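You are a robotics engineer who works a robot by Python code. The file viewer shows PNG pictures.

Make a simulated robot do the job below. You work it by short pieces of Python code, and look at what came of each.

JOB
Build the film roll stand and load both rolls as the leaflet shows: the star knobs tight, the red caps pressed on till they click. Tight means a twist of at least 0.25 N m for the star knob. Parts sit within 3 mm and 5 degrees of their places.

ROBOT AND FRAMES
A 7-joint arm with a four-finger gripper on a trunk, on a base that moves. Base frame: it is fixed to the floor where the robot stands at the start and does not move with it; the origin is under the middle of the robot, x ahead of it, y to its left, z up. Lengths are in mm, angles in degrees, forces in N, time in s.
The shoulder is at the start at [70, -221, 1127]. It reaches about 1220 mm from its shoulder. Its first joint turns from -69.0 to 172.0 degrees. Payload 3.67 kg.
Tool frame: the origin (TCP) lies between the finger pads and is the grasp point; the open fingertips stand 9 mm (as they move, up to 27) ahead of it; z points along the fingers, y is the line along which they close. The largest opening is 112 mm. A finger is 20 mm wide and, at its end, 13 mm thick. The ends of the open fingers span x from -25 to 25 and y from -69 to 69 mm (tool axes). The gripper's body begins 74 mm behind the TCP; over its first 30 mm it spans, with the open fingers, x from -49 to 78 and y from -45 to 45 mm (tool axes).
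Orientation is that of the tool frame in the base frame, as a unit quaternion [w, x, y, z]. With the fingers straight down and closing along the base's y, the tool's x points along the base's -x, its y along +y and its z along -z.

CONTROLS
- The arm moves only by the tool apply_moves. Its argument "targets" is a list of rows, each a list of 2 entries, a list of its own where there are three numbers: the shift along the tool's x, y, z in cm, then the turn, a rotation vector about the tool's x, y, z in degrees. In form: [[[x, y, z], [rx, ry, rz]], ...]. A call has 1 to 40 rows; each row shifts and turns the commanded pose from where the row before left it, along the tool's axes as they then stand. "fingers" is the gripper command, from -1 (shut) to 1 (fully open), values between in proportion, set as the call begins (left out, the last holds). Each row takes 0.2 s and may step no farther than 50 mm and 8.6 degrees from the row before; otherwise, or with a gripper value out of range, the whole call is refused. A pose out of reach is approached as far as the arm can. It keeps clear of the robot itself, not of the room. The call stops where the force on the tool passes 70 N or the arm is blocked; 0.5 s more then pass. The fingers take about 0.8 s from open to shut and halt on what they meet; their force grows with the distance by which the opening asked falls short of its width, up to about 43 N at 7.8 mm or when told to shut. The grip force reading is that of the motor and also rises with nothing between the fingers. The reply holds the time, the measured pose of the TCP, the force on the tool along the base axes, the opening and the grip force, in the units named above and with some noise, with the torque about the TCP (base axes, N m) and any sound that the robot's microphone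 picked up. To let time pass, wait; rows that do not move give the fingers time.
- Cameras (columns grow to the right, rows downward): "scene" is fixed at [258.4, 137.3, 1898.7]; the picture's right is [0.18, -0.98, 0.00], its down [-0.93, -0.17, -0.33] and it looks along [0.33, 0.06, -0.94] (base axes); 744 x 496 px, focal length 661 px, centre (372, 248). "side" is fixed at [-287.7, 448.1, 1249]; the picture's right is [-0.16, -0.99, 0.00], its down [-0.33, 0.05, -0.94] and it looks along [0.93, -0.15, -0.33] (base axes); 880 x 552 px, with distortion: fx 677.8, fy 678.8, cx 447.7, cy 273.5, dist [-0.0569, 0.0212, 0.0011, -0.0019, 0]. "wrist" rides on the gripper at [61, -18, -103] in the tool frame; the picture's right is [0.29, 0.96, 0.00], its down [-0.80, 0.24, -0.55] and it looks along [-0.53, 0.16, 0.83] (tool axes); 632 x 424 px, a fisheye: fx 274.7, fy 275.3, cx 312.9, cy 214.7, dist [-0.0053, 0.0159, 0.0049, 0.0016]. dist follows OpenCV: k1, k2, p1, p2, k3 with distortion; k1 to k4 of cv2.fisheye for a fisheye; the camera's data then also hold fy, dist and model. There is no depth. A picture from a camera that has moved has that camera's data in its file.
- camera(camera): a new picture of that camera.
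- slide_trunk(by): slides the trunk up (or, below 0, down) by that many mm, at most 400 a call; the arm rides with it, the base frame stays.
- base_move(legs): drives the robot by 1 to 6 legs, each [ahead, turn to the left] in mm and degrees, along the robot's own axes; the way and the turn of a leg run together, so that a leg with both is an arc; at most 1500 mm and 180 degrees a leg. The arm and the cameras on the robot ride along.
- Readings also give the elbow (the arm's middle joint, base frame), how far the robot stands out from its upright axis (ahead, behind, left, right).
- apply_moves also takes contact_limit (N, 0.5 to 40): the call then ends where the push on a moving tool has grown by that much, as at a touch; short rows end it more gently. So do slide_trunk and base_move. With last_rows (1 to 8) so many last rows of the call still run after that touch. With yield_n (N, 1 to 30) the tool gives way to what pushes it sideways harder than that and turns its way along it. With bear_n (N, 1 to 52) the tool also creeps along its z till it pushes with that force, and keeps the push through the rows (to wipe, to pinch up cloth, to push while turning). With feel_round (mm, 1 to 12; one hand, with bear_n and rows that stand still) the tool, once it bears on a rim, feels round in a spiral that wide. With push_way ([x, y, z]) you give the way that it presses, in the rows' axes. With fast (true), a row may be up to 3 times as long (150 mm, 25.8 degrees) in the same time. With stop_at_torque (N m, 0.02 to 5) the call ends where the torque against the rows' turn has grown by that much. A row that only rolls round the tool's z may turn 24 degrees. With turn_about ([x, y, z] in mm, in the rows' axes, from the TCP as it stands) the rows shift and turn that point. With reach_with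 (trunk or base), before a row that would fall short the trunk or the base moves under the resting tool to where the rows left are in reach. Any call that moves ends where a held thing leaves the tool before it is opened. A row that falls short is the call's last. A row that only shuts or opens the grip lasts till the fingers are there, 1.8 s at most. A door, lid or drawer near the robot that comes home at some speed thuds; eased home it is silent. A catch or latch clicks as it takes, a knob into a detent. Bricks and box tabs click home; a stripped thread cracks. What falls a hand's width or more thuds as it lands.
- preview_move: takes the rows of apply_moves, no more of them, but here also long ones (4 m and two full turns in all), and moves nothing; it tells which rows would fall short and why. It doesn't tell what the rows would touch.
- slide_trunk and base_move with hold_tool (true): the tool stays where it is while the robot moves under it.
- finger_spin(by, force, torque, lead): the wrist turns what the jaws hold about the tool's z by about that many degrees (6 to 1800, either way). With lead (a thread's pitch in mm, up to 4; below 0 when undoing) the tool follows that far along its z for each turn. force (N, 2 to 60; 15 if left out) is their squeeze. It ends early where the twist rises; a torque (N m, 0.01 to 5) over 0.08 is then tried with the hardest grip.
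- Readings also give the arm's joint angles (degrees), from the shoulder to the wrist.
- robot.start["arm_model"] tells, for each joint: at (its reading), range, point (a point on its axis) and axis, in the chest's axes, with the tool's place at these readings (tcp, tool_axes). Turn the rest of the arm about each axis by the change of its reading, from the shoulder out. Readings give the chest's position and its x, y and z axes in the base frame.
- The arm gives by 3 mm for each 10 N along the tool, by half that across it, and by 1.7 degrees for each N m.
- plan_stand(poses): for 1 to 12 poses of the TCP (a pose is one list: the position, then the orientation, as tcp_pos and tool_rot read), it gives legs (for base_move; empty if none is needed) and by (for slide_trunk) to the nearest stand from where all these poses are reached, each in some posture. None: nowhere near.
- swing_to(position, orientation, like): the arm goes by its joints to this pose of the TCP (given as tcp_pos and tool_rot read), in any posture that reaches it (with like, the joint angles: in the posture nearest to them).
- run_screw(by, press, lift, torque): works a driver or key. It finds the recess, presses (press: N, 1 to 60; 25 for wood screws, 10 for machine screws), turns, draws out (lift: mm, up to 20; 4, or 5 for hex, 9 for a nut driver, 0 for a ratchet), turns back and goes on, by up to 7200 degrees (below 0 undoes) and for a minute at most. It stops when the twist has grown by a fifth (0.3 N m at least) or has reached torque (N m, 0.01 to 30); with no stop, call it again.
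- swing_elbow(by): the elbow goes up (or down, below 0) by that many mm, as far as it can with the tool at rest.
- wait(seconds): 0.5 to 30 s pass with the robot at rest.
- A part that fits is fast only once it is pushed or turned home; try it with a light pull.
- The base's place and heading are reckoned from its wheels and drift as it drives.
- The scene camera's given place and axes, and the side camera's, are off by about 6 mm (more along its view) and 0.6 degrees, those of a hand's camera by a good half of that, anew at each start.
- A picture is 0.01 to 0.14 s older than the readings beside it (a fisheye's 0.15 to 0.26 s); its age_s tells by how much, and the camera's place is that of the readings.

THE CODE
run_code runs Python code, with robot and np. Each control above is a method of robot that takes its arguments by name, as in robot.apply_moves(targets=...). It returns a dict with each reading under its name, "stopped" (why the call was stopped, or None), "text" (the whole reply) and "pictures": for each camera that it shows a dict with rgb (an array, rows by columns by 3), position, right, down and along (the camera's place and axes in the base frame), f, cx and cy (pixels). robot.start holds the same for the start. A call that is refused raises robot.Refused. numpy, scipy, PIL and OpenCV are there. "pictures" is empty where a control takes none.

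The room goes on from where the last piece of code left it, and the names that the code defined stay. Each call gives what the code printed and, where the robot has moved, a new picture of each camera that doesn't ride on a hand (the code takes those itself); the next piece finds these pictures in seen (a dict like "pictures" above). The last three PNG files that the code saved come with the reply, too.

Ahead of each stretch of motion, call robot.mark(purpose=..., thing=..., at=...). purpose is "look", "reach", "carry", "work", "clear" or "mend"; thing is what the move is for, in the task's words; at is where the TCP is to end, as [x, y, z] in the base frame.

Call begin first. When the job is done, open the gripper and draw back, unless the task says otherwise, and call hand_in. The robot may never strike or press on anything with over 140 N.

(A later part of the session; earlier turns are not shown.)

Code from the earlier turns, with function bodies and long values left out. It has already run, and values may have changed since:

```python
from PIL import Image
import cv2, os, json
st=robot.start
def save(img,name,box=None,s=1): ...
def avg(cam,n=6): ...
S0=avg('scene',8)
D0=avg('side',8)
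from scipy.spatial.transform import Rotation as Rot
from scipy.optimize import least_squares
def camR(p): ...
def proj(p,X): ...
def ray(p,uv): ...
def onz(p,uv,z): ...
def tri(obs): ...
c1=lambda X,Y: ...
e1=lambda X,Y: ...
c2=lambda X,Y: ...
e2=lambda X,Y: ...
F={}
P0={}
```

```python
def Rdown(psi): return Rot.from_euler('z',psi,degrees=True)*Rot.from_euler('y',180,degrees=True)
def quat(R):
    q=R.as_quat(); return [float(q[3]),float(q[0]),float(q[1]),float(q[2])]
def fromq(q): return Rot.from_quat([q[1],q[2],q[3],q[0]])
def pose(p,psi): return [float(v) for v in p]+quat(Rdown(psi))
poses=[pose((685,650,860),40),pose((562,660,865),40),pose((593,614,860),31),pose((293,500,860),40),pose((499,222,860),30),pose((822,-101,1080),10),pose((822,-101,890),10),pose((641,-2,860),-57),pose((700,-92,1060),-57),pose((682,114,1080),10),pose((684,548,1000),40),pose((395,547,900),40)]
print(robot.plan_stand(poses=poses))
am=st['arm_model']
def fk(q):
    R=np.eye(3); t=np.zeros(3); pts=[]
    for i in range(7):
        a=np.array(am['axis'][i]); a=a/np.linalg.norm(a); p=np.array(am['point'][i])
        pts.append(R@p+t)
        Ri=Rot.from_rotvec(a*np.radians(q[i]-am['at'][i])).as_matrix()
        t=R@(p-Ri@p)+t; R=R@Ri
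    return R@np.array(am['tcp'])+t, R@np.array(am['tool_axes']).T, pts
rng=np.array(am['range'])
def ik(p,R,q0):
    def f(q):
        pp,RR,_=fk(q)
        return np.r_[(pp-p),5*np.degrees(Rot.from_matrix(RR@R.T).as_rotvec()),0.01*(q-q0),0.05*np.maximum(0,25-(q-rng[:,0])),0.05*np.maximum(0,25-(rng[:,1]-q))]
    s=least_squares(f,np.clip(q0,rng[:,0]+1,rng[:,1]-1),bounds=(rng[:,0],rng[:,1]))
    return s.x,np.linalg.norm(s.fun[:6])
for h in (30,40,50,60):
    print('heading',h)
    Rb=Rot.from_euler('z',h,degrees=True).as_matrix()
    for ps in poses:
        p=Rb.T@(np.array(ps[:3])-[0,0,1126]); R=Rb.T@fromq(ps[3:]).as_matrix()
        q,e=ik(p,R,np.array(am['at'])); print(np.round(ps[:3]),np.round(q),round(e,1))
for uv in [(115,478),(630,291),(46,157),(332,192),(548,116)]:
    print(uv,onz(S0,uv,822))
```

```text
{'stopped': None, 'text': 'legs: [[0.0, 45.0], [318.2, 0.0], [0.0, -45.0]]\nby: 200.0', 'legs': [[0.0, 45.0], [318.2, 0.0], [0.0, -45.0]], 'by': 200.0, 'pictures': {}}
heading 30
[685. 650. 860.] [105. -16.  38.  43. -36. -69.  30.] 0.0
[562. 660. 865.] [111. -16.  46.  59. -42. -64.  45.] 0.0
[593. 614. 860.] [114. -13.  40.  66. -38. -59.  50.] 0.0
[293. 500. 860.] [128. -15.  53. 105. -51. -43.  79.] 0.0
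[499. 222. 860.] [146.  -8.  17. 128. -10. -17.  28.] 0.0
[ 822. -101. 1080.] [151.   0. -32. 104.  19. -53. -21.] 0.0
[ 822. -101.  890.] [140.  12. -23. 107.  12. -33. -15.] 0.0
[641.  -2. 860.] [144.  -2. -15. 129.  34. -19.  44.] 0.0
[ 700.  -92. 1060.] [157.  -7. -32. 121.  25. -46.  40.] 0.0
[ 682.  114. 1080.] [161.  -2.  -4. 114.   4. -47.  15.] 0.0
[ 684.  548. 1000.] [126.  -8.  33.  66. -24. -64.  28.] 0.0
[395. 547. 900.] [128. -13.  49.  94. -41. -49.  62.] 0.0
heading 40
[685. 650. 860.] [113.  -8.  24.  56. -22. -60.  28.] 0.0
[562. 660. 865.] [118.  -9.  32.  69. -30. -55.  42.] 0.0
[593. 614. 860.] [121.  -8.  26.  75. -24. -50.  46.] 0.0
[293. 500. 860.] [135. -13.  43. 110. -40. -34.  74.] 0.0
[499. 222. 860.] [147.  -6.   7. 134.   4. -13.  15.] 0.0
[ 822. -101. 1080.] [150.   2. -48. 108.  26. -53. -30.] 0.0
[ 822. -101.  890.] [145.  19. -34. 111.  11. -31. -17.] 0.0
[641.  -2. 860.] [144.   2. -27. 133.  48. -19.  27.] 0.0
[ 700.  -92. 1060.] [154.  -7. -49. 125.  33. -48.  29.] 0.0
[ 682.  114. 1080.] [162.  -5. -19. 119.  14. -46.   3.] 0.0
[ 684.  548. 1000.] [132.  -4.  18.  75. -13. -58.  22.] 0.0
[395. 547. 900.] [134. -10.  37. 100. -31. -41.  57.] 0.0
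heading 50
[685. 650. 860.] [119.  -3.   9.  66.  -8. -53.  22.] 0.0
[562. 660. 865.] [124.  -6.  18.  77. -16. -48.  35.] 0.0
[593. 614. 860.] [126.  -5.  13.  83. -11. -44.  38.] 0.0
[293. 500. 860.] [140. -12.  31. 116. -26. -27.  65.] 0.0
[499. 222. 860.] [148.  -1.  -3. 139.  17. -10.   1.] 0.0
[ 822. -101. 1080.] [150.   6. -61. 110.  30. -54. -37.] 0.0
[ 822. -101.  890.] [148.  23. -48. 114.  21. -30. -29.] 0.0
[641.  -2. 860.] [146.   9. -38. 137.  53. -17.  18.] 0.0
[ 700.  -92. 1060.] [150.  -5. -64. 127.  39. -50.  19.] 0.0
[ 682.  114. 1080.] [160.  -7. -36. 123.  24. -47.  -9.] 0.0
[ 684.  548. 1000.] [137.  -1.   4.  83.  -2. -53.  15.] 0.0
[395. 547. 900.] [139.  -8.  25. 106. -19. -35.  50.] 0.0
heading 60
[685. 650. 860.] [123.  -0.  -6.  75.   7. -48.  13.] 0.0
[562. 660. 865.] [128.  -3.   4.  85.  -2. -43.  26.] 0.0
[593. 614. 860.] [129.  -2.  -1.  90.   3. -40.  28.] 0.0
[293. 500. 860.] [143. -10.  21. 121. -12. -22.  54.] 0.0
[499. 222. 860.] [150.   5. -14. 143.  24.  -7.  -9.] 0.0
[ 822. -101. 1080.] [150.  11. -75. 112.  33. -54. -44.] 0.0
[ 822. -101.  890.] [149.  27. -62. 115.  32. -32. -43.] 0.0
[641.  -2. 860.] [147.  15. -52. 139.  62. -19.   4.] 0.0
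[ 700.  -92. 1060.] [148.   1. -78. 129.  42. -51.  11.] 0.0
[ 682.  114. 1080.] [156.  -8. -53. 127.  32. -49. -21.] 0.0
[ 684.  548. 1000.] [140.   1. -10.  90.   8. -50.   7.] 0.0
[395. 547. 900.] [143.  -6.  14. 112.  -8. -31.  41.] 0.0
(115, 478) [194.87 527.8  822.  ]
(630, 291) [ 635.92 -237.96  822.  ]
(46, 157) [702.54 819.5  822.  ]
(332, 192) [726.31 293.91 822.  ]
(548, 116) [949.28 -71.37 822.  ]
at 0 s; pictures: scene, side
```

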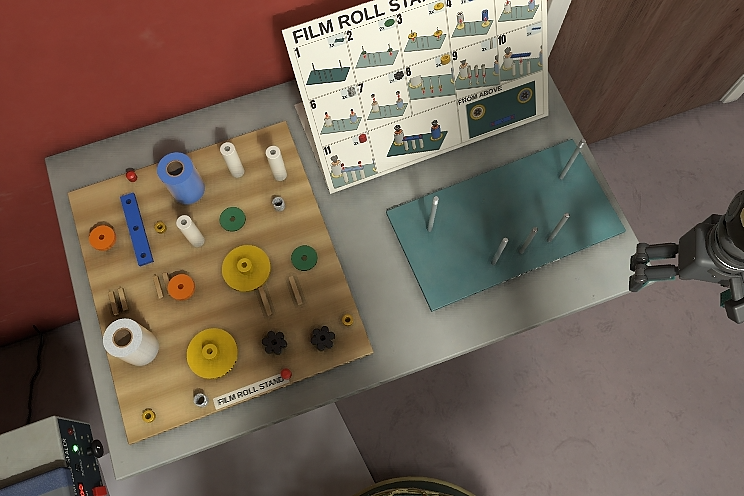

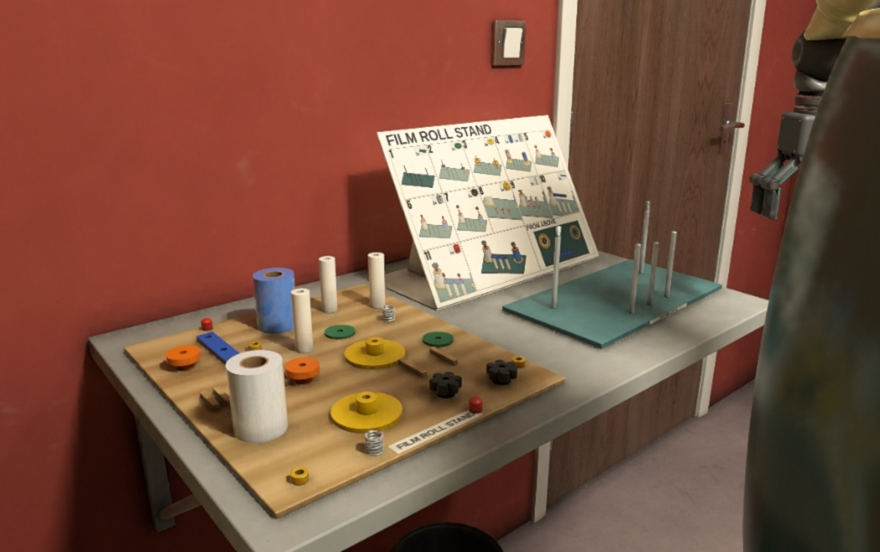

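```python
LOG=[]; W=[]
def show(r,extra=True):
    print('t',r['time'],'pos',r['tcp_pos'],'F',r['ft_force'],'T',r['ft_torque'],'open',r['opening'],'grip',r['grip_force'],'stopped',r['stopped'])
    if extra:
        for l in r['text'].split('\n'):
            if not l.startswith(('time','tcp_pos','tool_rot','ft_force','ft_torque','opening','grip_force','elbow','trunk travel','robot x','stands out','chest')): print('   ',l)
def wshot(tag,n=3):
    p=avg('wrist',n); p['tag']=tag; p['state']={k:v for k,v in last.items() if k not in('pictures','text')}; W.append(p); return p
robot.mark(purpose='reach',thing='green washer',at=[584,222,1018])
last=robot.base_move(legs=[[0,42]])
print(last['text']); print(last['pictures'].keys())
p=wshot('after turn'); print({a:b for a,b in p.items() if a not in('rgb','state')})
save(p['rgb'],'w.png',s=2.5)
```

```text
time: 2.5
tcp_pos: [585.3, 219.8, 1018.0]
tool_rot: [0.0, -0.358, 0.934, 0.001]
ft_force: [-0.3, 0.1, -1.1]
ft_torque: [0.0, -0.02, -0.02]
opening: 111.9
grip_force: 0.1
joint angles: [160.8, -7.2, -4.9, 125.3, 14.0, -36.9, -13.5]
elbow: [309.3, 64.1, 1603.7]
trunk travel left (down, up): [-575.0, 265.0]
robot x, y, heading: [-0.1, 1.2, 41.9]
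stands out: [648.0, 280.0, 300.0, 304.0]
chest position: [1.1, -0.9, 1126.0]
chest axes: [[0.7443, 0.6679, -0.0001], [-0.6679, 0.7443, 0.0005], [0.0004, -0.0003, 1.0]]
dict_keys([])
{'position': array([ 553. ,  166.3, 1121.4]), 'right': array([-0.85,  0.52,  0.  ]), 'down': array([0.43, 0.71, 0.55]), 'along': array([ 0.29,  0.47, -0.83]), 'f': 274.7, 'cx': 312.9, 'cy': 214.7, 'fy': 275.3, 'dist': array([-0.01,  0.02,  0.  ,  0.  ]), 'model': 'fisheye', 'age_s': 0.228, 'tag': 'after turn'}
at 2 s; pictures: scene, side, w.png
```

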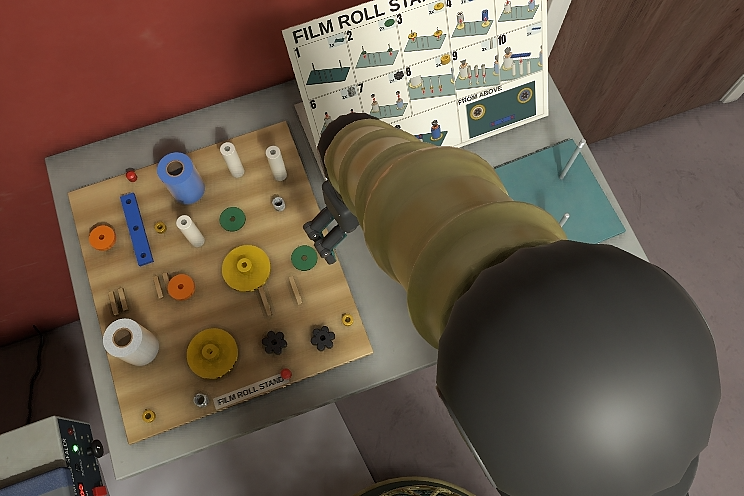

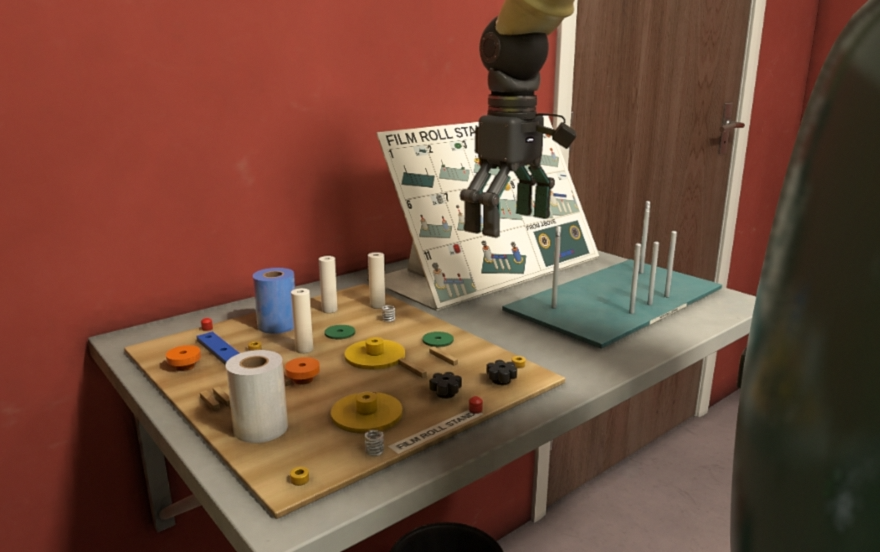

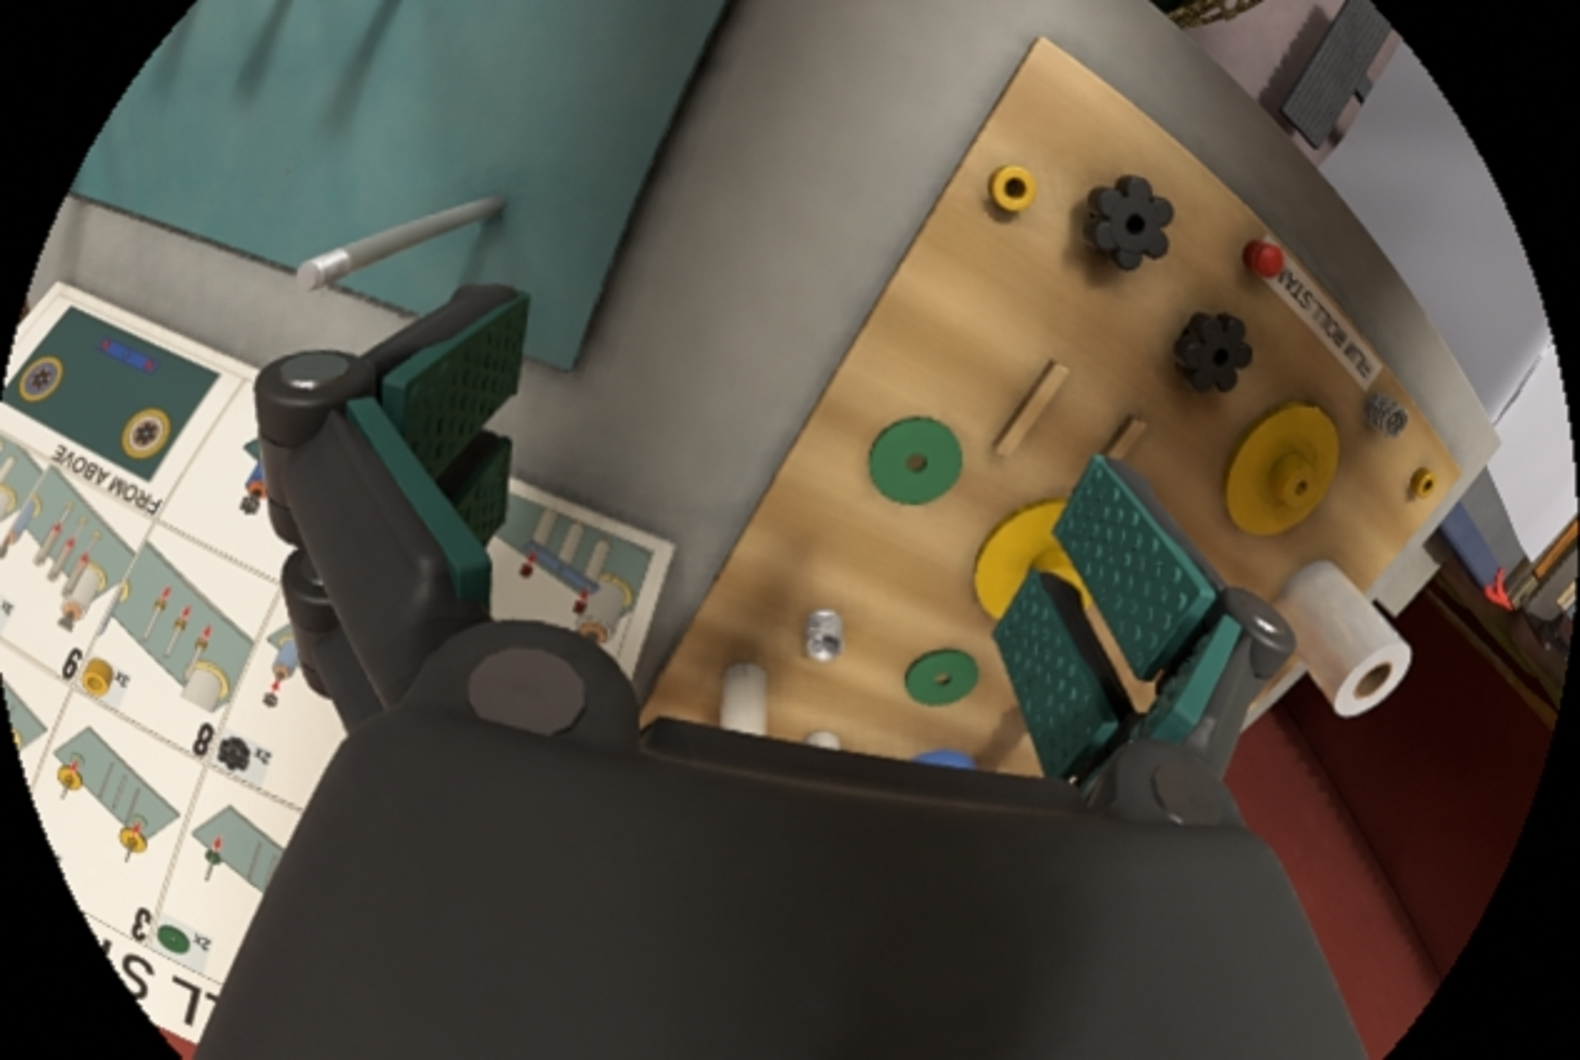

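```python
for i in range(5):
    r=robot.camera(camera='wrist'); q=r['pictures']['wrist']; print(q['position'].tolist(),q['right'].tolist(),q['down'].tolist(),q['along'].tolist())
print(r['text'],r['taken'])
p=W[-1]
# rectify the leaflet from the three cameras
def rect(p,O,U,V,w,h,s):
    a,b=np.meshgrid(np.arange(int(w*s))/s,np.arange(int(h*s))/s)
    X=O+a.reshape(-1,1)*U+b.reshape(-1,1)*V
    uv=proj(p,X).reshape(a.shape+(2,)).astype(np.float32)
    return np.clip(cv2.remap(p['rgb'].astype(np.float32),uv[...,0],uv[...,1],cv2.INTER_CUBIC),0,255)
TL,_=tri([(S0,(282,30)),(D0,(377,132))]); BL,_=tri([(S0,(330.5,193.5)),(D0,(436.5,309))]); BR,_=tri([(S0,(548,115.5)),(D0,(598.5,256))])
print(TL,BL,BR)
U=(BR-BL)/np.linalg.norm(BR-BL); V=(BL-TL)/np.linalg.norm(BL-TL); w_=np.linalg.norm(BR-BL); h_=np.linalg.norm(BL-TL)
save(rect(S0,TL,U,V,w_,h_,3.5),'l1.png'); save(rect(D0,TL,U,V,w_,h_,3.5),'l2.png'); save(rect(p,TL,U,V,w_,h_,3.5),'l3.png')
```

```text
[553.0, 166.3, 1121.4] [-0.8539, 0.5203, 0.0011] [0.4337, 0.7106, 0.554] [0.2876, 0.4736, -0.8325]
[553.0, 166.3, 1121.4] [-0.8539, 0.5203, 0.0011] [0.4337, 0.7106, 0.554] [0.2876, 0.4736, -0.8325]
[553.0, 166.3, 1121.4] [-0.8539, 0.5203, 0.0011] [0.4337, 0.7106, 0.554] [0.2876, 0.4736, -0.8325]
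[553.0, 166.3, 1121.4] [-0.8539, 0.5203, 0.0011] [0.4337, 0.7106, 0.554] [0.2876, 0.4736, -0.8325]
[553.0, 166.3, 1121.4] [-0.8539, 0.5203, 0.0011] [0.4337, 0.7106, 0.554] [0.2876, 0.4736, -0.8325]
taken 
[ 849.72  378.89 1094.64] [722.89 298.3  824.37] [951.15 -68.67 822.73]
at 2 s; pictures: l1.png, l2.png, l3.png
```

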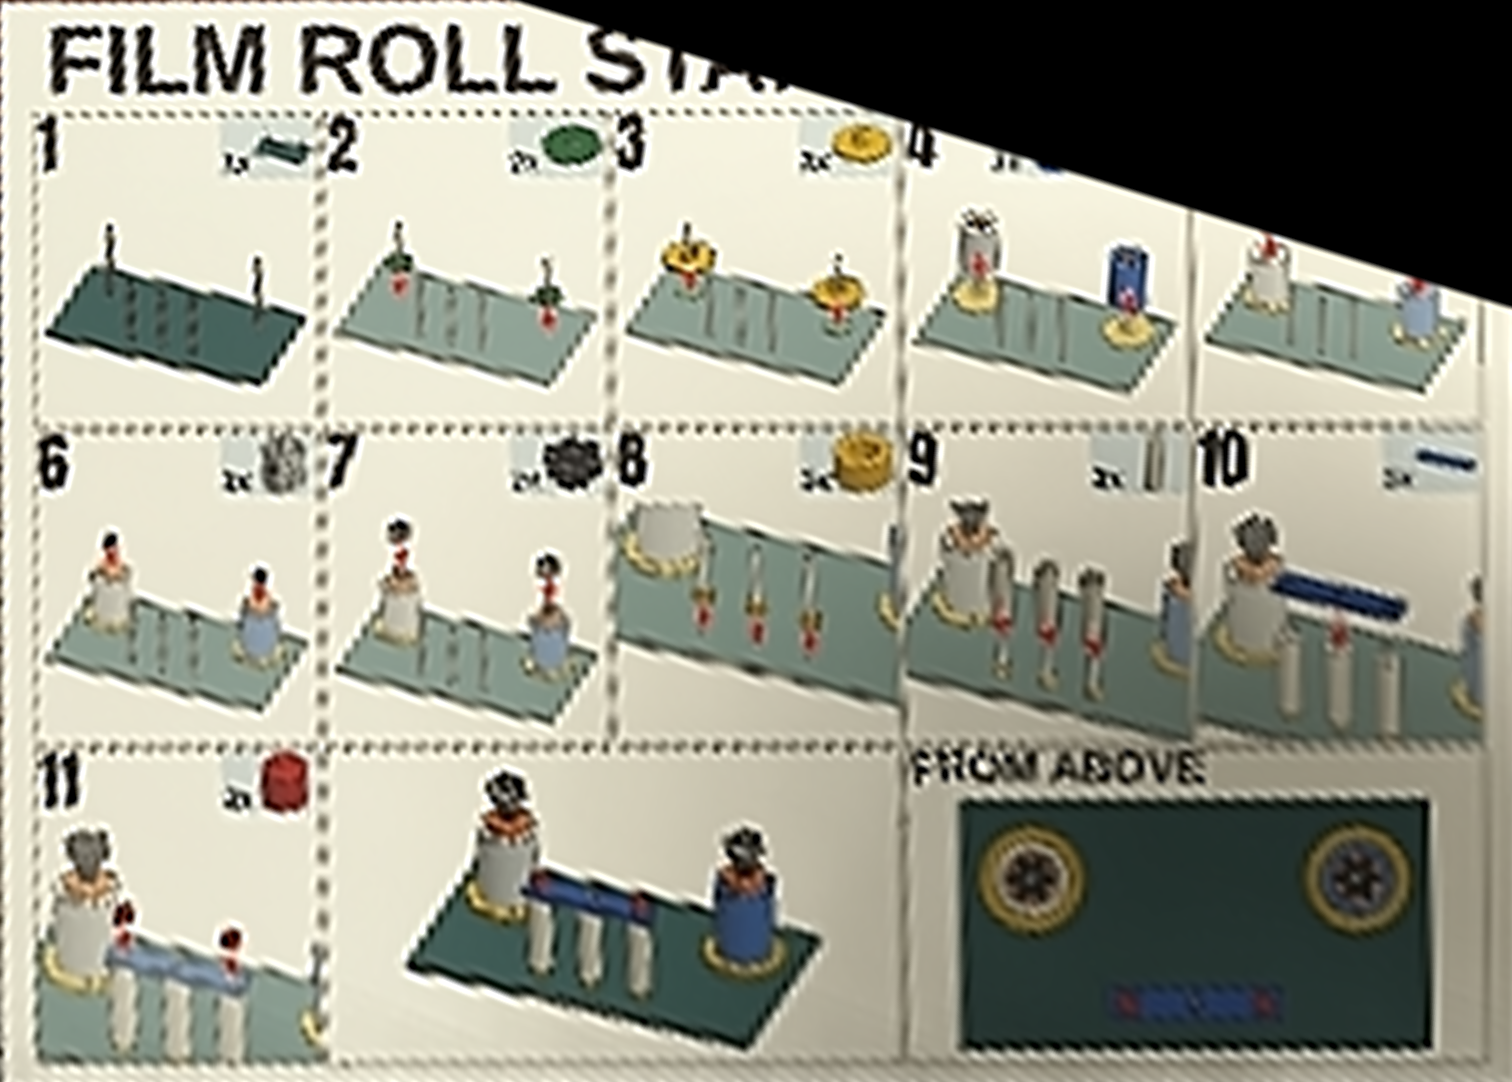

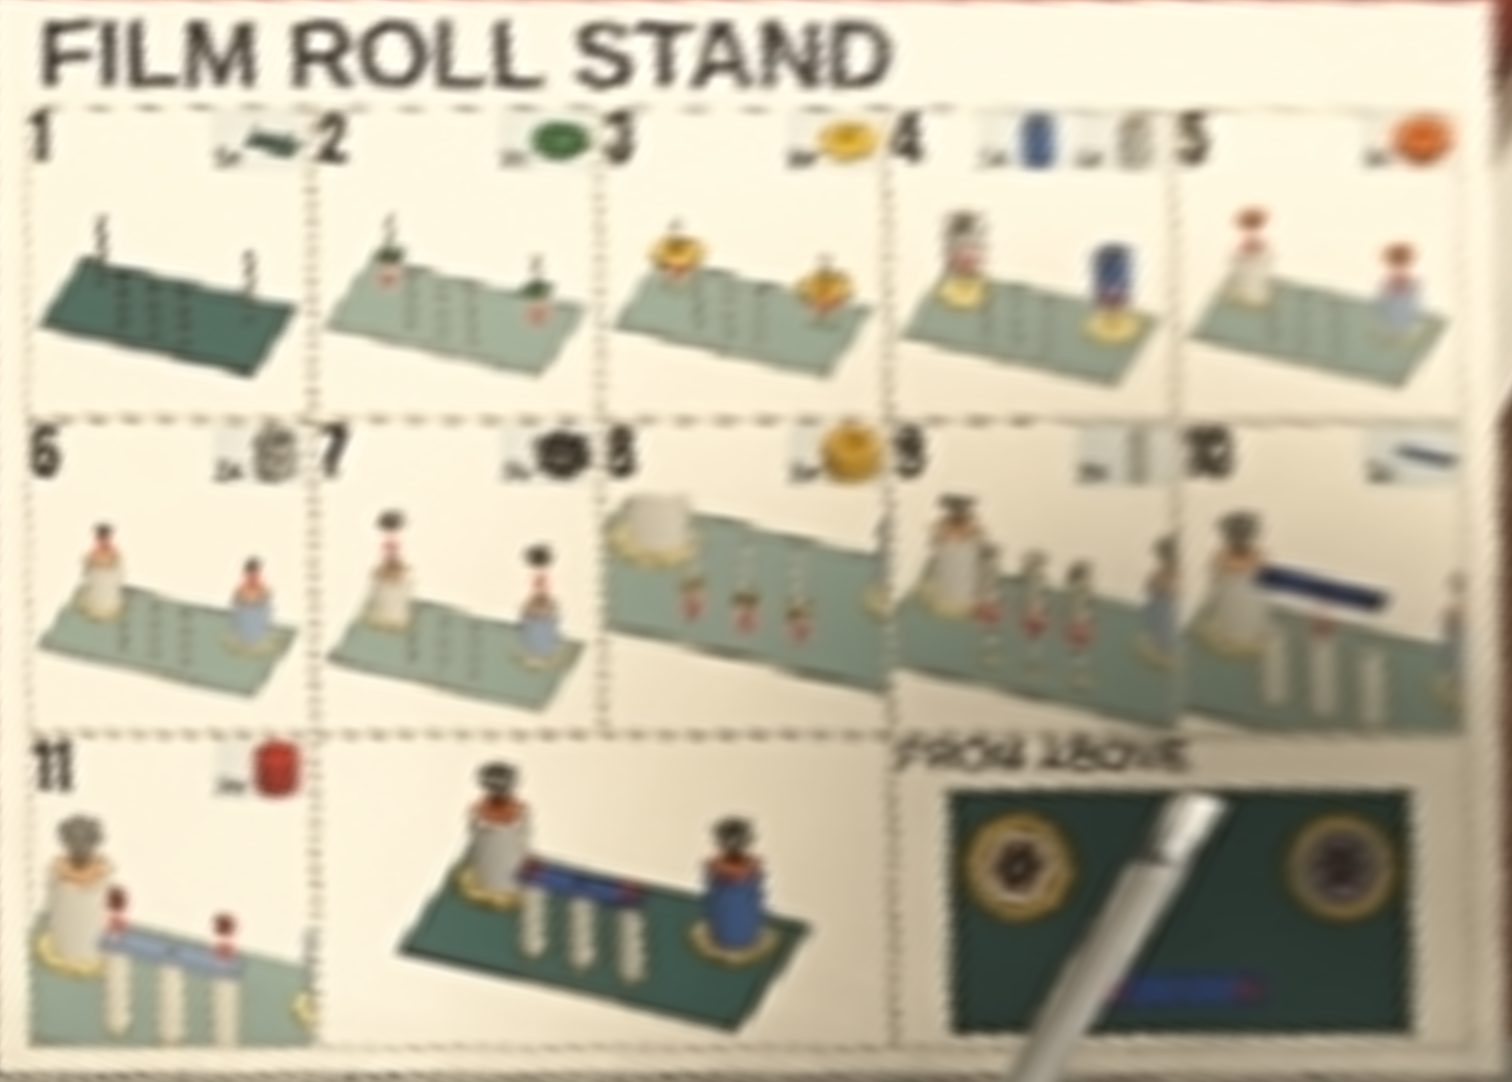

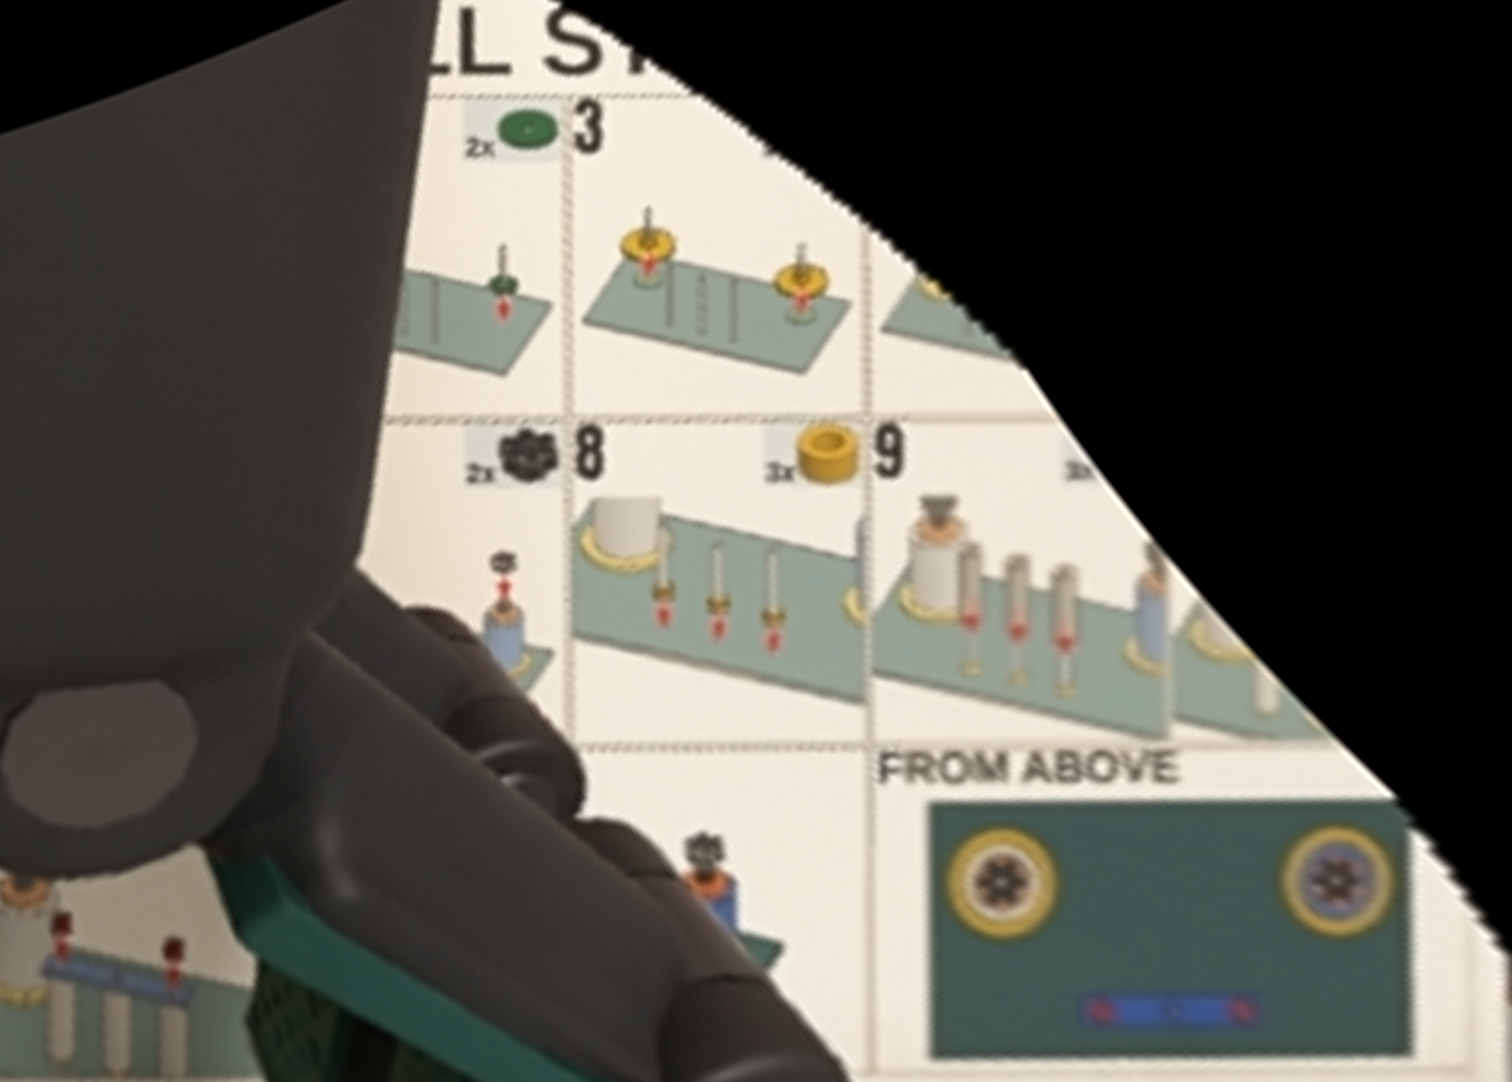

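```python
A=[]
for i in range(5):
    r=robot.wait(seconds=0.5); q=robot.camera(camera='wrist')['pictures']['wrist']
    print(r['tcp_pos'],r['tool_rot'],q['position'].tolist(),q['along'].tolist(),r['joint angles'],r['chest position'],r['ft_force'],r['opening'])
    A.append((r,q))
print(r['text']); print(r['chest axes'])
last=r
d=np.abs(A[0][1]['rgb'].astype(float)-A[4][1]['rgb']).mean(); print(d)
print(cv2.phaseCorrelate(A[0][1]['rgb'][:200,330:530].astype(np.float32).mean(2),A[4][1]['rgb'][:200,330:530].astype(np.float32).mean(2)))
```

```text
[585.4, 219.6, 1018.1] [0.0, -0.357, 0.934, 0.0] [553.0, 166.1, 1121.4] [0.2881, 0.4734, -0.8323] [160.9, -7.2, -4.9, 125.3, 14.0, -36.9, -13.6] [1.0, -0.6, 1126.0] [0.2, -0.8, 0.5] 111.9
[585.4, 219.5, 1018.1] [0.0, -0.357, 0.934, 0.0] [553.0, 166.0, 1121.5] [0.2882, 0.4734, -0.8323] [160.9, -7.2, -4.9, 125.3, 14.0, -36.9, -13.6] [1.0, -0.6, 1126.0] [-1.3, 0.1, 0.4] 111.9
[585.4, 219.5, 1018.1] [0.0, -0.357, 0.934, 0.0] [553.0, 166.1, 1121.4] [0.2882, 0.4735, -0.8323] [160.9, -7.2, -4.9, 125.3, 14.0, -36.9, -13.6] [1.0, -0.7, 1126.0] [1.0, 0.1, 0.1] 111.9
[585.4, 219.5, 1018.1] [0.0, -0.357, 0.934, 0.0] [553.0, 166.1, 1121.4] [0.2882, 0.4734, -0.8323] [160.9, -7.2, -4.9, 125.3, 14.0, -36.9, -13.6] [1.0, -0.7, 1126.0] [-0.3, -1.3, 0.0] 111.9
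[585.4, 219.5, 1018.1] [0.0, -0.357, 0.934, 0.0] [553.0, 166.1, 1121.4] [0.2882, 0.4735, -0.8323] [160.9, -7.2, -4.9, 125.3, 14.0, -36.9, -13.6] [1.0, -0.7, 1126.0] [-0.6, 0.1, 0.1] 111.9
time: 5.0
tcp_pos: [585.4, 219.5, 1018.1]
tool_rot: [0.0, -0.357, 0.934, 0.0]
ft_force: [-0.6, 0.1, 0.1]
mean force: [0.22, -0.31, -0.07]
ft_torque: [-0.06, -0.03, -0.01]
opening: 111.9
grip_force: 0.0
joint angles: [160.9, -7.2, -4.9, 125.3, 14.0, -36.9, -13.6]
elbow: [310.6, 61.9, 1602.4]
trunk travel left (down, up): [-575.0, 265.0]
robot x, y, heading: [-0.1, 1.2, 41.8]
stands out: [648.0, 280.0, 300.0, 304.0]
chest position: [1.0, -0.7, 1126.0]
chest axes: [[0.745, 0.6671, -0.0001], [-0.6671, 0.745, 0.0002], [0.0003, -0.0001, 1.0]]
[[0.745, 0.6671, -0.0001], [-0.6671, 0.745, 0.0002], [0.0003, -0.0001, 1.0]]
1.251256368919672
((0.10538956739119953, -0.025131986072210566), 1.0079814514160157)
at 5 s; pictures: scene, side
```

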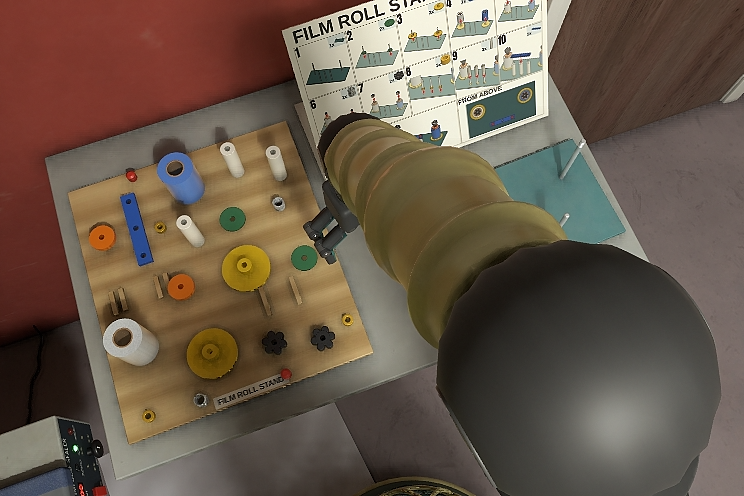

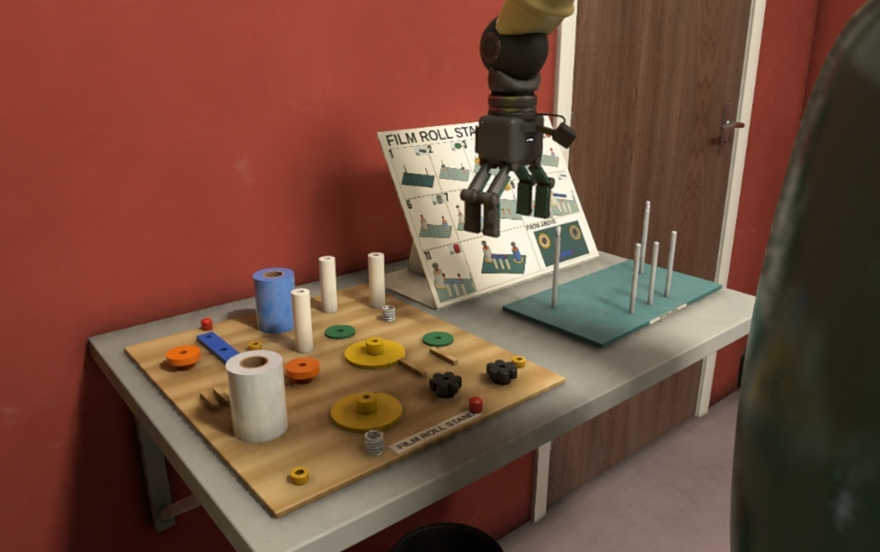

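```python
from scipy.ndimage import map_coordinates, gaussian_filter
from scipy.optimize import minimize
from PIL import ImageDraw
OFFS={'scene':-0.5,'side':0.0,'wrist':0.0}
def samp(p,X):
    uv=proj(p,X.reshape(-1,3))+p.get('off',0.0)
    if '_f' not in p: p['_f']=np.ascontiguousarray(p['rgb'].astype(np.float32))
    n=len(uv); m=(n+999)//1000*1000; U=np.zeros((m,2),np.float32); U[:n]=uv; U=U.reshape(-1,1000,2)
    o=cv2.remap(p['_f'],U[...,0],U[...,1],cv2.INTER_CUBIC).reshape(-1,3)[:n]
    return o.reshape(X.shape[:-1]+(3,))
def patch(p,c,h,s,Rm=np.eye(3)):
    n=int(2*h*s); a=(np.arange(n)+0.5)/s-h
    A,B=np.meshgrid(a,a)   # image right = +x, image up = +y of the frame Rm
    X=np.asarray(c,float)+A[...,None]*Rm[:,0]-B[...,None]*Rm[:,1]
    return np.clip(samp(p,X),0,255)
def fitc(p,c,r,sr=3,dr=1.0,ang=None,Rm=np.eye(3),sat=40,sign=0):
    c=np.asarray(c,float); px=np.linalg.norm(c-p['position'])/p['f']
    h=r+sr+dr+4*px+1; s=min(8,max(2,5/px)); I=np.sqrt(patch(p,c,h,s,Rm)+4)*16
    I=cv2.GaussianBlur(I.astype(np.float32),(0,0),max(0.5,0.35*px*s))
    gx=cv2.Sobel(I,cv2.CV_32F,1,0,ksize=3)/8*s*px; gy=-cv2.Sobel(I,cv2.CV_32F,0,1,ksize=3)/8*s*px
    th=np.radians(np.arange(0,360,4) if ang is None else np.asarray(ang,float)); cs,sn=np.cos(th),np.sin(th)
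    def score(v):
        v=np.atleast_2d(v)
        u=((v[:,0:1]+v[:,2:3]*cs+h)*s-0.5).astype(np.float32); w=((h-v[:,1:2]-v[:,2:3]*sn)*s-0.5).astype(np.float32)
        a=cv2.remap(gx,u,w,cv2.INTER_CUBIC); b=cv2.remap(gy,u,w,cv2.INTER_CUBIC)
        g=a*cs[None,:,None]+b*sn[None,:,None]; t=-a*sn[None,:,None]+b*cs[None,:,None]
        m=np.linalg.norm(g,axis=2)-0.5*np.linalg.norm(t,axis=2)
        if sign: m=np.where(g.sum(2)*sign>0,m,0)
        m=np.maximum(m,0)
        return (np.log1p(m/sat*4)).mean(1)
    st_=max(0.25,px*0.4,sr/14)
    g=np.arange(-sr,sr+1e-6,st_); rr=r+np.linspace(-dr,dr,7 if dr>0 else 1)
    G=np.array(np.meshgrid(g,g,rr)).reshape(3,-1).T; v=G[np.argmax(score(G))]
    for k in range(5):
        st_/=2; g=np.arange(-2,3)*st_
        G=v+np.array(np.meshgrid(g,g,g if dr>0 else [0])).reshape(3,-1).T; sc=score(G); v=G[np.argmax(sc)]
    return c+v[0]*Rm[:,0]+v[1]*Rm[:,1],float(v[2]),float(sc.max())
def tile(p,c,h,circles=(),size=300,label='',Rm=np.eye(3)):
    s=size/(2*h); im=Image.fromarray(patch(p,c,h,s,Rm).astype(np.uint8)).resize((size,size)); d=ImageDraw.Draw(im)
    for cc,r in circles:
        e=Rm.T@(np.asarray(cc)-c); x=(e[0]+h)*s; y=(h-e[1])*s
        for a in np.radians(np.arange(0,360,10)):
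            X=x+r*s*np.cos(a); Y=y+r*s*np.sin(a); d.rectangle([X-0.5,Y-0.5,X+0.5,Y+0.5],fill=(255,0,255))
        d.line([x-3,y,x+3,y],fill=(0,255,255)); d.line([x,y-3,x,y+3],fill=(0,255,255))
    d.text((3,3),label,fill=(255,255,255),stroke_width=1,stroke_fill=(0,0,0)); return im
def sheet(ts,name,cols=5):
    w,h=ts[0].size; rows=(len(ts)+cols-1)//cols; im=Image.new('RGB',(w*min(cols,len(ts)),h*rows))
    for i,t in enumerate(ts): im.paste(t,((i%cols)*w,(i//cols)*h))
    im.save(name)
S0['off']=-0.5
RAD={'G1':22.5,'G2':22.5,'Y1':5,'Y2':5,'RB':14,'RW':14,'O1':4.5,'O2':4.5,'T1':5,'T2':5,'T3':5,'K1':4.5,'K2':4.5,'C1':4.7,'C2':4.7,'C3':4.7,'B1':4.7,'B2':4.7}
ts=[]; FS={}
for n,r in RAD.items():
    c0=onz(S0,F[n][0],P0[n][2]); c,rr,sc=fitc(S0,c0,r,sr=1.5,dr=1.0); FS[n]=proj(S0,c)[0]
    ts.append(tile(S0,c,max(r+6,16),[(c,rr)],250,f'{n} r={rr:.1f} d={np.round(FS[n]-F[n][0],1)}'))
sheet(ts,'a.png',6)
p=W[0]; ts=[]
for n in ['G1','G2','Y2','RW','K1','K2','C2','C3','R2','SLt','Sp1','wFR']:
    ts.append(tile(p,P0[n],30,[(P0[n],RAD.get(n,5))],300,n))
sheet(ts,'b.png',4)
```

```text
at 5 s; pictures: a.png, b.png
```

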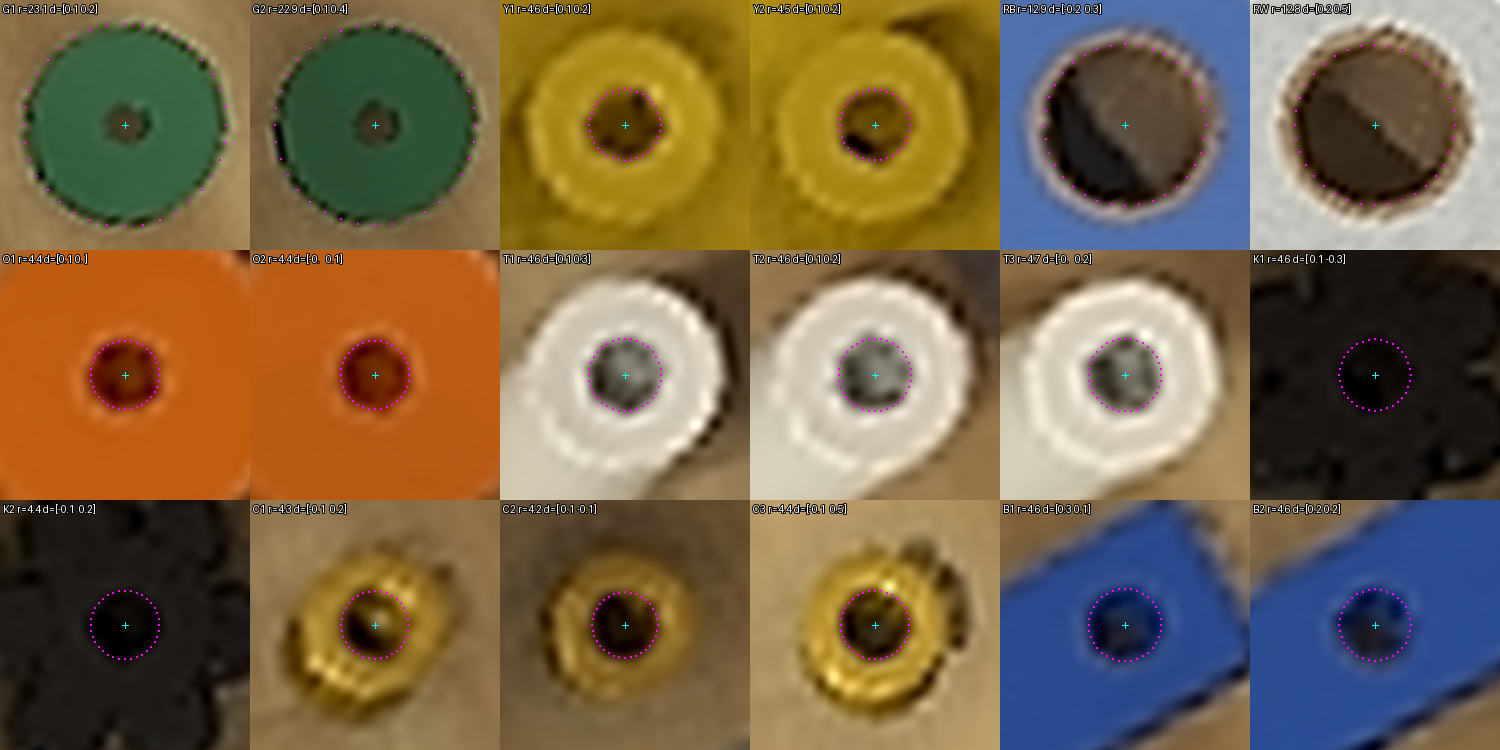

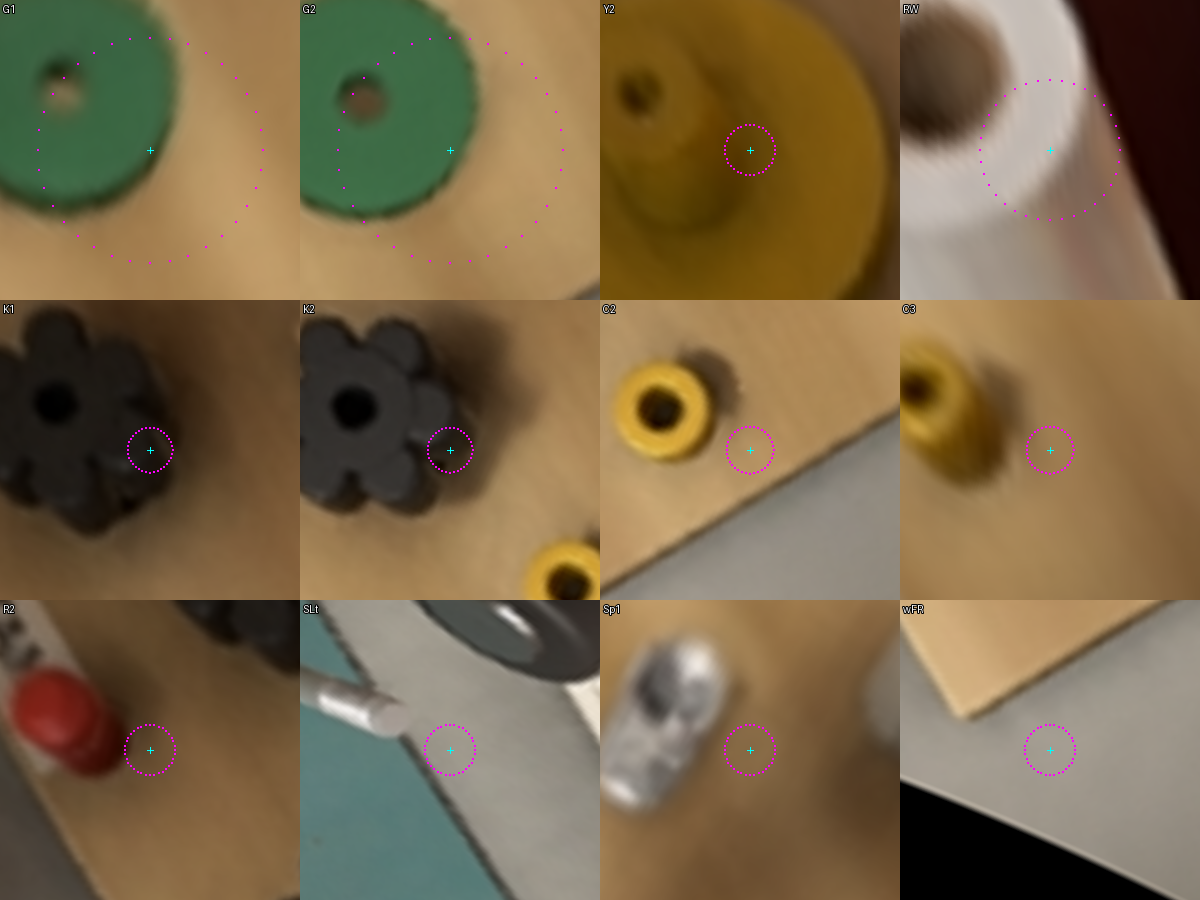

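```python
OBS=[]  # (picture, kind, name, uv, sigma)
for n,(a,b) in F.items():
    OBS.append((S0,'scene',n,FS.get(n,a),0.2 if n in FS else 0.35)); OBS.append((D0,'side',n,b-0.5,0.35))
CAL={'scene':np.zeros(6),'side':np.zeros(6),'wrist':np.zeros(6)}
def cor(p,kind='wrist',v=None,dp=None):
    v=CAL[kind] if v is None else v
    R=camR(p); q=dict(p); q['position']=p['position']+v[:3]@R+(0 if dp is None else dp)
    R2=Rot.from_rotvec(np.radians(v[3:6])).as_matrix()@R
    q['right'],q['down'],q['along']=R2; return q
def addw(p,n,uv,r=None,z=None,sig=0.3,sr=1.5,dr=0.8,ang=None):
    t=None; q=cor(p)
    if r:
        c0=onz(q,uv,z if z is not None else P[n][2]); c,rr,sc=fitc(q,c0,r,sr=sr,dr=dr,ang=ang); uv=proj(q,c)[0]
        t=tile(q,c,max(r+6,14),[(c,rr)],250,f'{n} r={rr:.2f} sc={sc:.2f}')
    OBS[:]=[o for o in OBS if not(o[0] is p and o[2]==n)]
    OBS.append((p,'wrist',n,np.array(uv,float),sig)); return t
P={k:v.copy() for k,v in P0.items()}
SAMEZ=[['G1','G2'],['Y1','Y2'],['RB','RW'],['O1','O2'],['T1','T2','T3'],['K1','K2'],['C1','C2','C3'],['R1','R2'],['B1','B2'],['wBL','wBR','wFR','wFL'],['bBL','bFL','bFR','bBR'],['SLt','SRt'],['PLt','PRt'],['SLb','SRb','PLb','PMb','PRb']]
VERT=[('SLt','SLb'),('SRt','SRb'),('PLt','PLb'),('PMt','PMb'),('PRt','PRb')]
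EXTRA=[]
DPW={}
def BA(verbose=True,sp=0.5):
    names=sorted({o[2] for o in OBS}); ix={n:i for i,n in enumerate(names)}
    pics=[]
    for o in OBS:
        if not any(o[0] is q[0] for q in pics): pics.append((o[0],o[1]))
    grp=[[o for o in OBS if o[0] is p] for p,k in pics]
    wi=[i for i,(p,k) in enumerate(pics) if k=='wrist']
    ks=['scene','side','wrist']; N=len(names)
    x0=np.r_[np.concatenate([CAL[k] for k in ks]),np.concatenate([P[n] for n in names]),np.concatenate([DPW.get(id(pics[i][0]),np.zeros(3)) for i in wi])]
    pre=[(np.array([ix[o[2]] for o in g]),np.array([o[3] for o in g]),np.array([o[4] for o in g])[:,None]) for g in grp]
    def f(x,det=False):
        X=x[18:18+3*N].reshape(-1,3); dps=x[18+3*N:].reshape(-1,3); out=[]; D=[]
        for i,(p,k) in enumerate(pics):
            j=ks.index(k); q=cor(p,k,x[6*j:6*j+6],dps[wi.index(i)] if k=='wrist' else None)
            e=proj(q,X[pre[i][0]])-pre[i][1]; out.append((e/pre[i][2]).ravel()); D.append(e)
        if det: return D
        out+= [x[0:3]/[7,7,10],x[3:6]/0.7,x[6:9]/[7,7,10],x[9:12]/0.7,x[12:15]/[2.5,2.5,3.5],x[15:18]/0.35,dps.ravel()/sp]
        for g in SAMEZ:
            z=np.array([X[ix[n],2] for n in g if n in ix]); out.append((z-z.mean())/0.3)
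        for a,b in VERT: out.append((X[ix[a],:2]-X[ix[b],:2])/0.4)
        for e in EXTRA: out.append(np.atleast_1d(e(lambda n:X[ix[n]])))
        return np.concatenate(out)
    s=least_squares(f,x0,loss='soft_l1',f_scale=1.5,x_scale='jac',max_nfev=40); x=s.x
    for j,k in enumerate(ks): CAL[k]=x[6*j:6*j+6].copy()
    for n in names: P[n]=x[18+3*ix[n]:21+3*ix[n]].copy()
    for a,i in enumerate(wi): DPW[id(pics[i][0])]=x[18+3*N+3*a:21+3*N+3*a].copy()
    C=np.sqrt(np.diag(np.linalg.inv(s.jac.T@s.jac)))
    global SD; SD={n:C[18+3*ix[n]:21+3*ix[n]] for n in names}
    print('cost',round(s.cost,1),CAL,'sd wrist',C[12:18])
    if verbose:
        for (p,k),g,e in zip(pics,grp,f(x,True)):
            print(k,p.get('tag',''),'rms',round(float(np.sqrt((e**2).mean())),2),DPW.get(id(p),''),[(o[2],np.round(v,1).tolist()) for o,v in zip(g,e) if np.abs(v).max()>2.5*o[4]])
p=W[0]; ts=[]
for n,uv,r in [('G2',(916,461),22.7),('G1',(941,677),22.7),('K2',(1134,222),4.4),('K1',(1220,355),4.4),('C2',(1014,187),4.4),('Y2',(1301,487),4.5),('C3',(1428,484),4.4),('RW',(1371,680),13),('SLt',(311,276),3.6)]:
    ts.append(addw(p,n,np.array(uv)/2.5-0.5,r,sr=2))
for n,uv in [('R2',(1267,260)),('SLb',(497,207)),('wFR',(1040,38)),('bBL',(572,369)),('wFL',(1460,470))]: addw(p,n,np.array(uv)/2.5-0.5,sig=0.7)
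sheet(ts,'a.png',5)
import time; t0=time.time(); BA(); print(time.time()-t0)
for n in P: print(n,P[n],SD[n])
```

```text
cost 30.5 {'scene': array([3.01, 5.68, 2.51, 0.21, 0.74, 0.27]), 'side': array([-0.74,  2.78, -0.49, -0.2 ,  0.  ,  0.08]), 'wrist': array([-0.33,  0.9 , -0.44,  0.09,  0.19, -0.05])} sd wrist [2.41 2.4  3.15 0.14 0.18 0.22]
scene  rms 0.16  []
side  rms 0.21  []
wrist after turn rms 0.42 [0.02 0.01 0.03] []
2.5122499465942383
bBL [686.71 200.81 838.77] [3.28 2.87 4.28]
bFL [527.39  96.75 838.83] [2.74 2.73 4.28]
bFR [ 726.73 -205.22  838.77] [3.99 4.42 4.29]
bBR [ 884.17 -100.71  838.85] [4.81 4.11 4.29]
SLt [666.21 122.33 972.92] [3.12 2.81 3.53]
SLb [666.31 122.47 841.11] [3.13 2.83 4.27]
SRt [803.19 -87.78 972.92] [4.19 3.82 3.55]
SRb [803.4  -88.04 841.15] [4.19 3.83 4.27]
PLt [627.01   8.   951.55] [3.07 3.09 3.65]
PMt [655.09 -35.36 944.2 ] [3.26 3.32 3.71]
PRt [684.04 -79.56 951.42] [3.47 3.58 3.66]
PLb [626.99   7.92 841.09] [3.08 3.09 4.27]
PMb [655.02 -35.35 841.14] [3.27 3.32 4.27]
PRb [684.07 -79.61 841.07] [3.47 3.58 4.27]
wBL [620.72 757.13 838.19] [3.89 5.8  4.25]
wBR [828.7  412.91 838.39] [4.24 3.85 4.25]
wFR [443.03 178.97 838.57] [2.63 2.58 4.24]
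wFL [234.58 521.37 838.39] [3.65 3.98 4.24]
G1 [623.11 458.04 843.47] [3.11 3.71 4.23]
G2 [576.91 321.44 843.4 ] [2.78 2.97 4.22]
Y1 [541.14 412.66 862.12] [2.83 3.35 4.1 ]
Y2 [392.66 430.9  862.25] [2.88 3.37 4.09]
RB [664.98 549.58 921.26] [3.43 4.31 3.78]
RW [380.49 547.55 921.31] [3.11 4.09 3.77]
O1 [545.06 660.22 861.76] [3.37 4.98 4.12]
O2 [486.48 505.71 861.5 ] [2.94 3.86 4.12]
T1 [574.96 507.14 925.52] [3.04 3.93 3.76]
T2 [713.66 472.83 925.52] [3.52 3.9  3.76]
T3 [720.84 397.51 925.47] [3.47 3.51 3.76]
Sp1 [660.99 384.55 859.56] [3.25 3.37 4.17]
Sp2 [318.46 426.7  859.94] [3.13 3.36 4.12]
K1 [425.58 334.67 860.55] [2.68 2.9  4.09]
K2 [446.31 260.62 860.38] [2.6  2.66 4.09]
C1 [584.56 574.62 849.32] [3.24 4.4  4.18]
C2 [484.84 228.53 849.19] [2.58 2.62 4.17]
C3 [279.34 501.43 849.46] [3.39 3.82 4.17]
R1 [666.58 650.84 853.82] [3.77 5.07 4.18]
R2 [382.42 306.41 853.6 ] [2.8  2.81 4.16]
B1 [620.03 641.83 848.78] [3.51 4.92 4.21]
B2 [574.95 614.69 848.76] [3.31 4.68 4.21]
at 5 s; pictures: a.png
```

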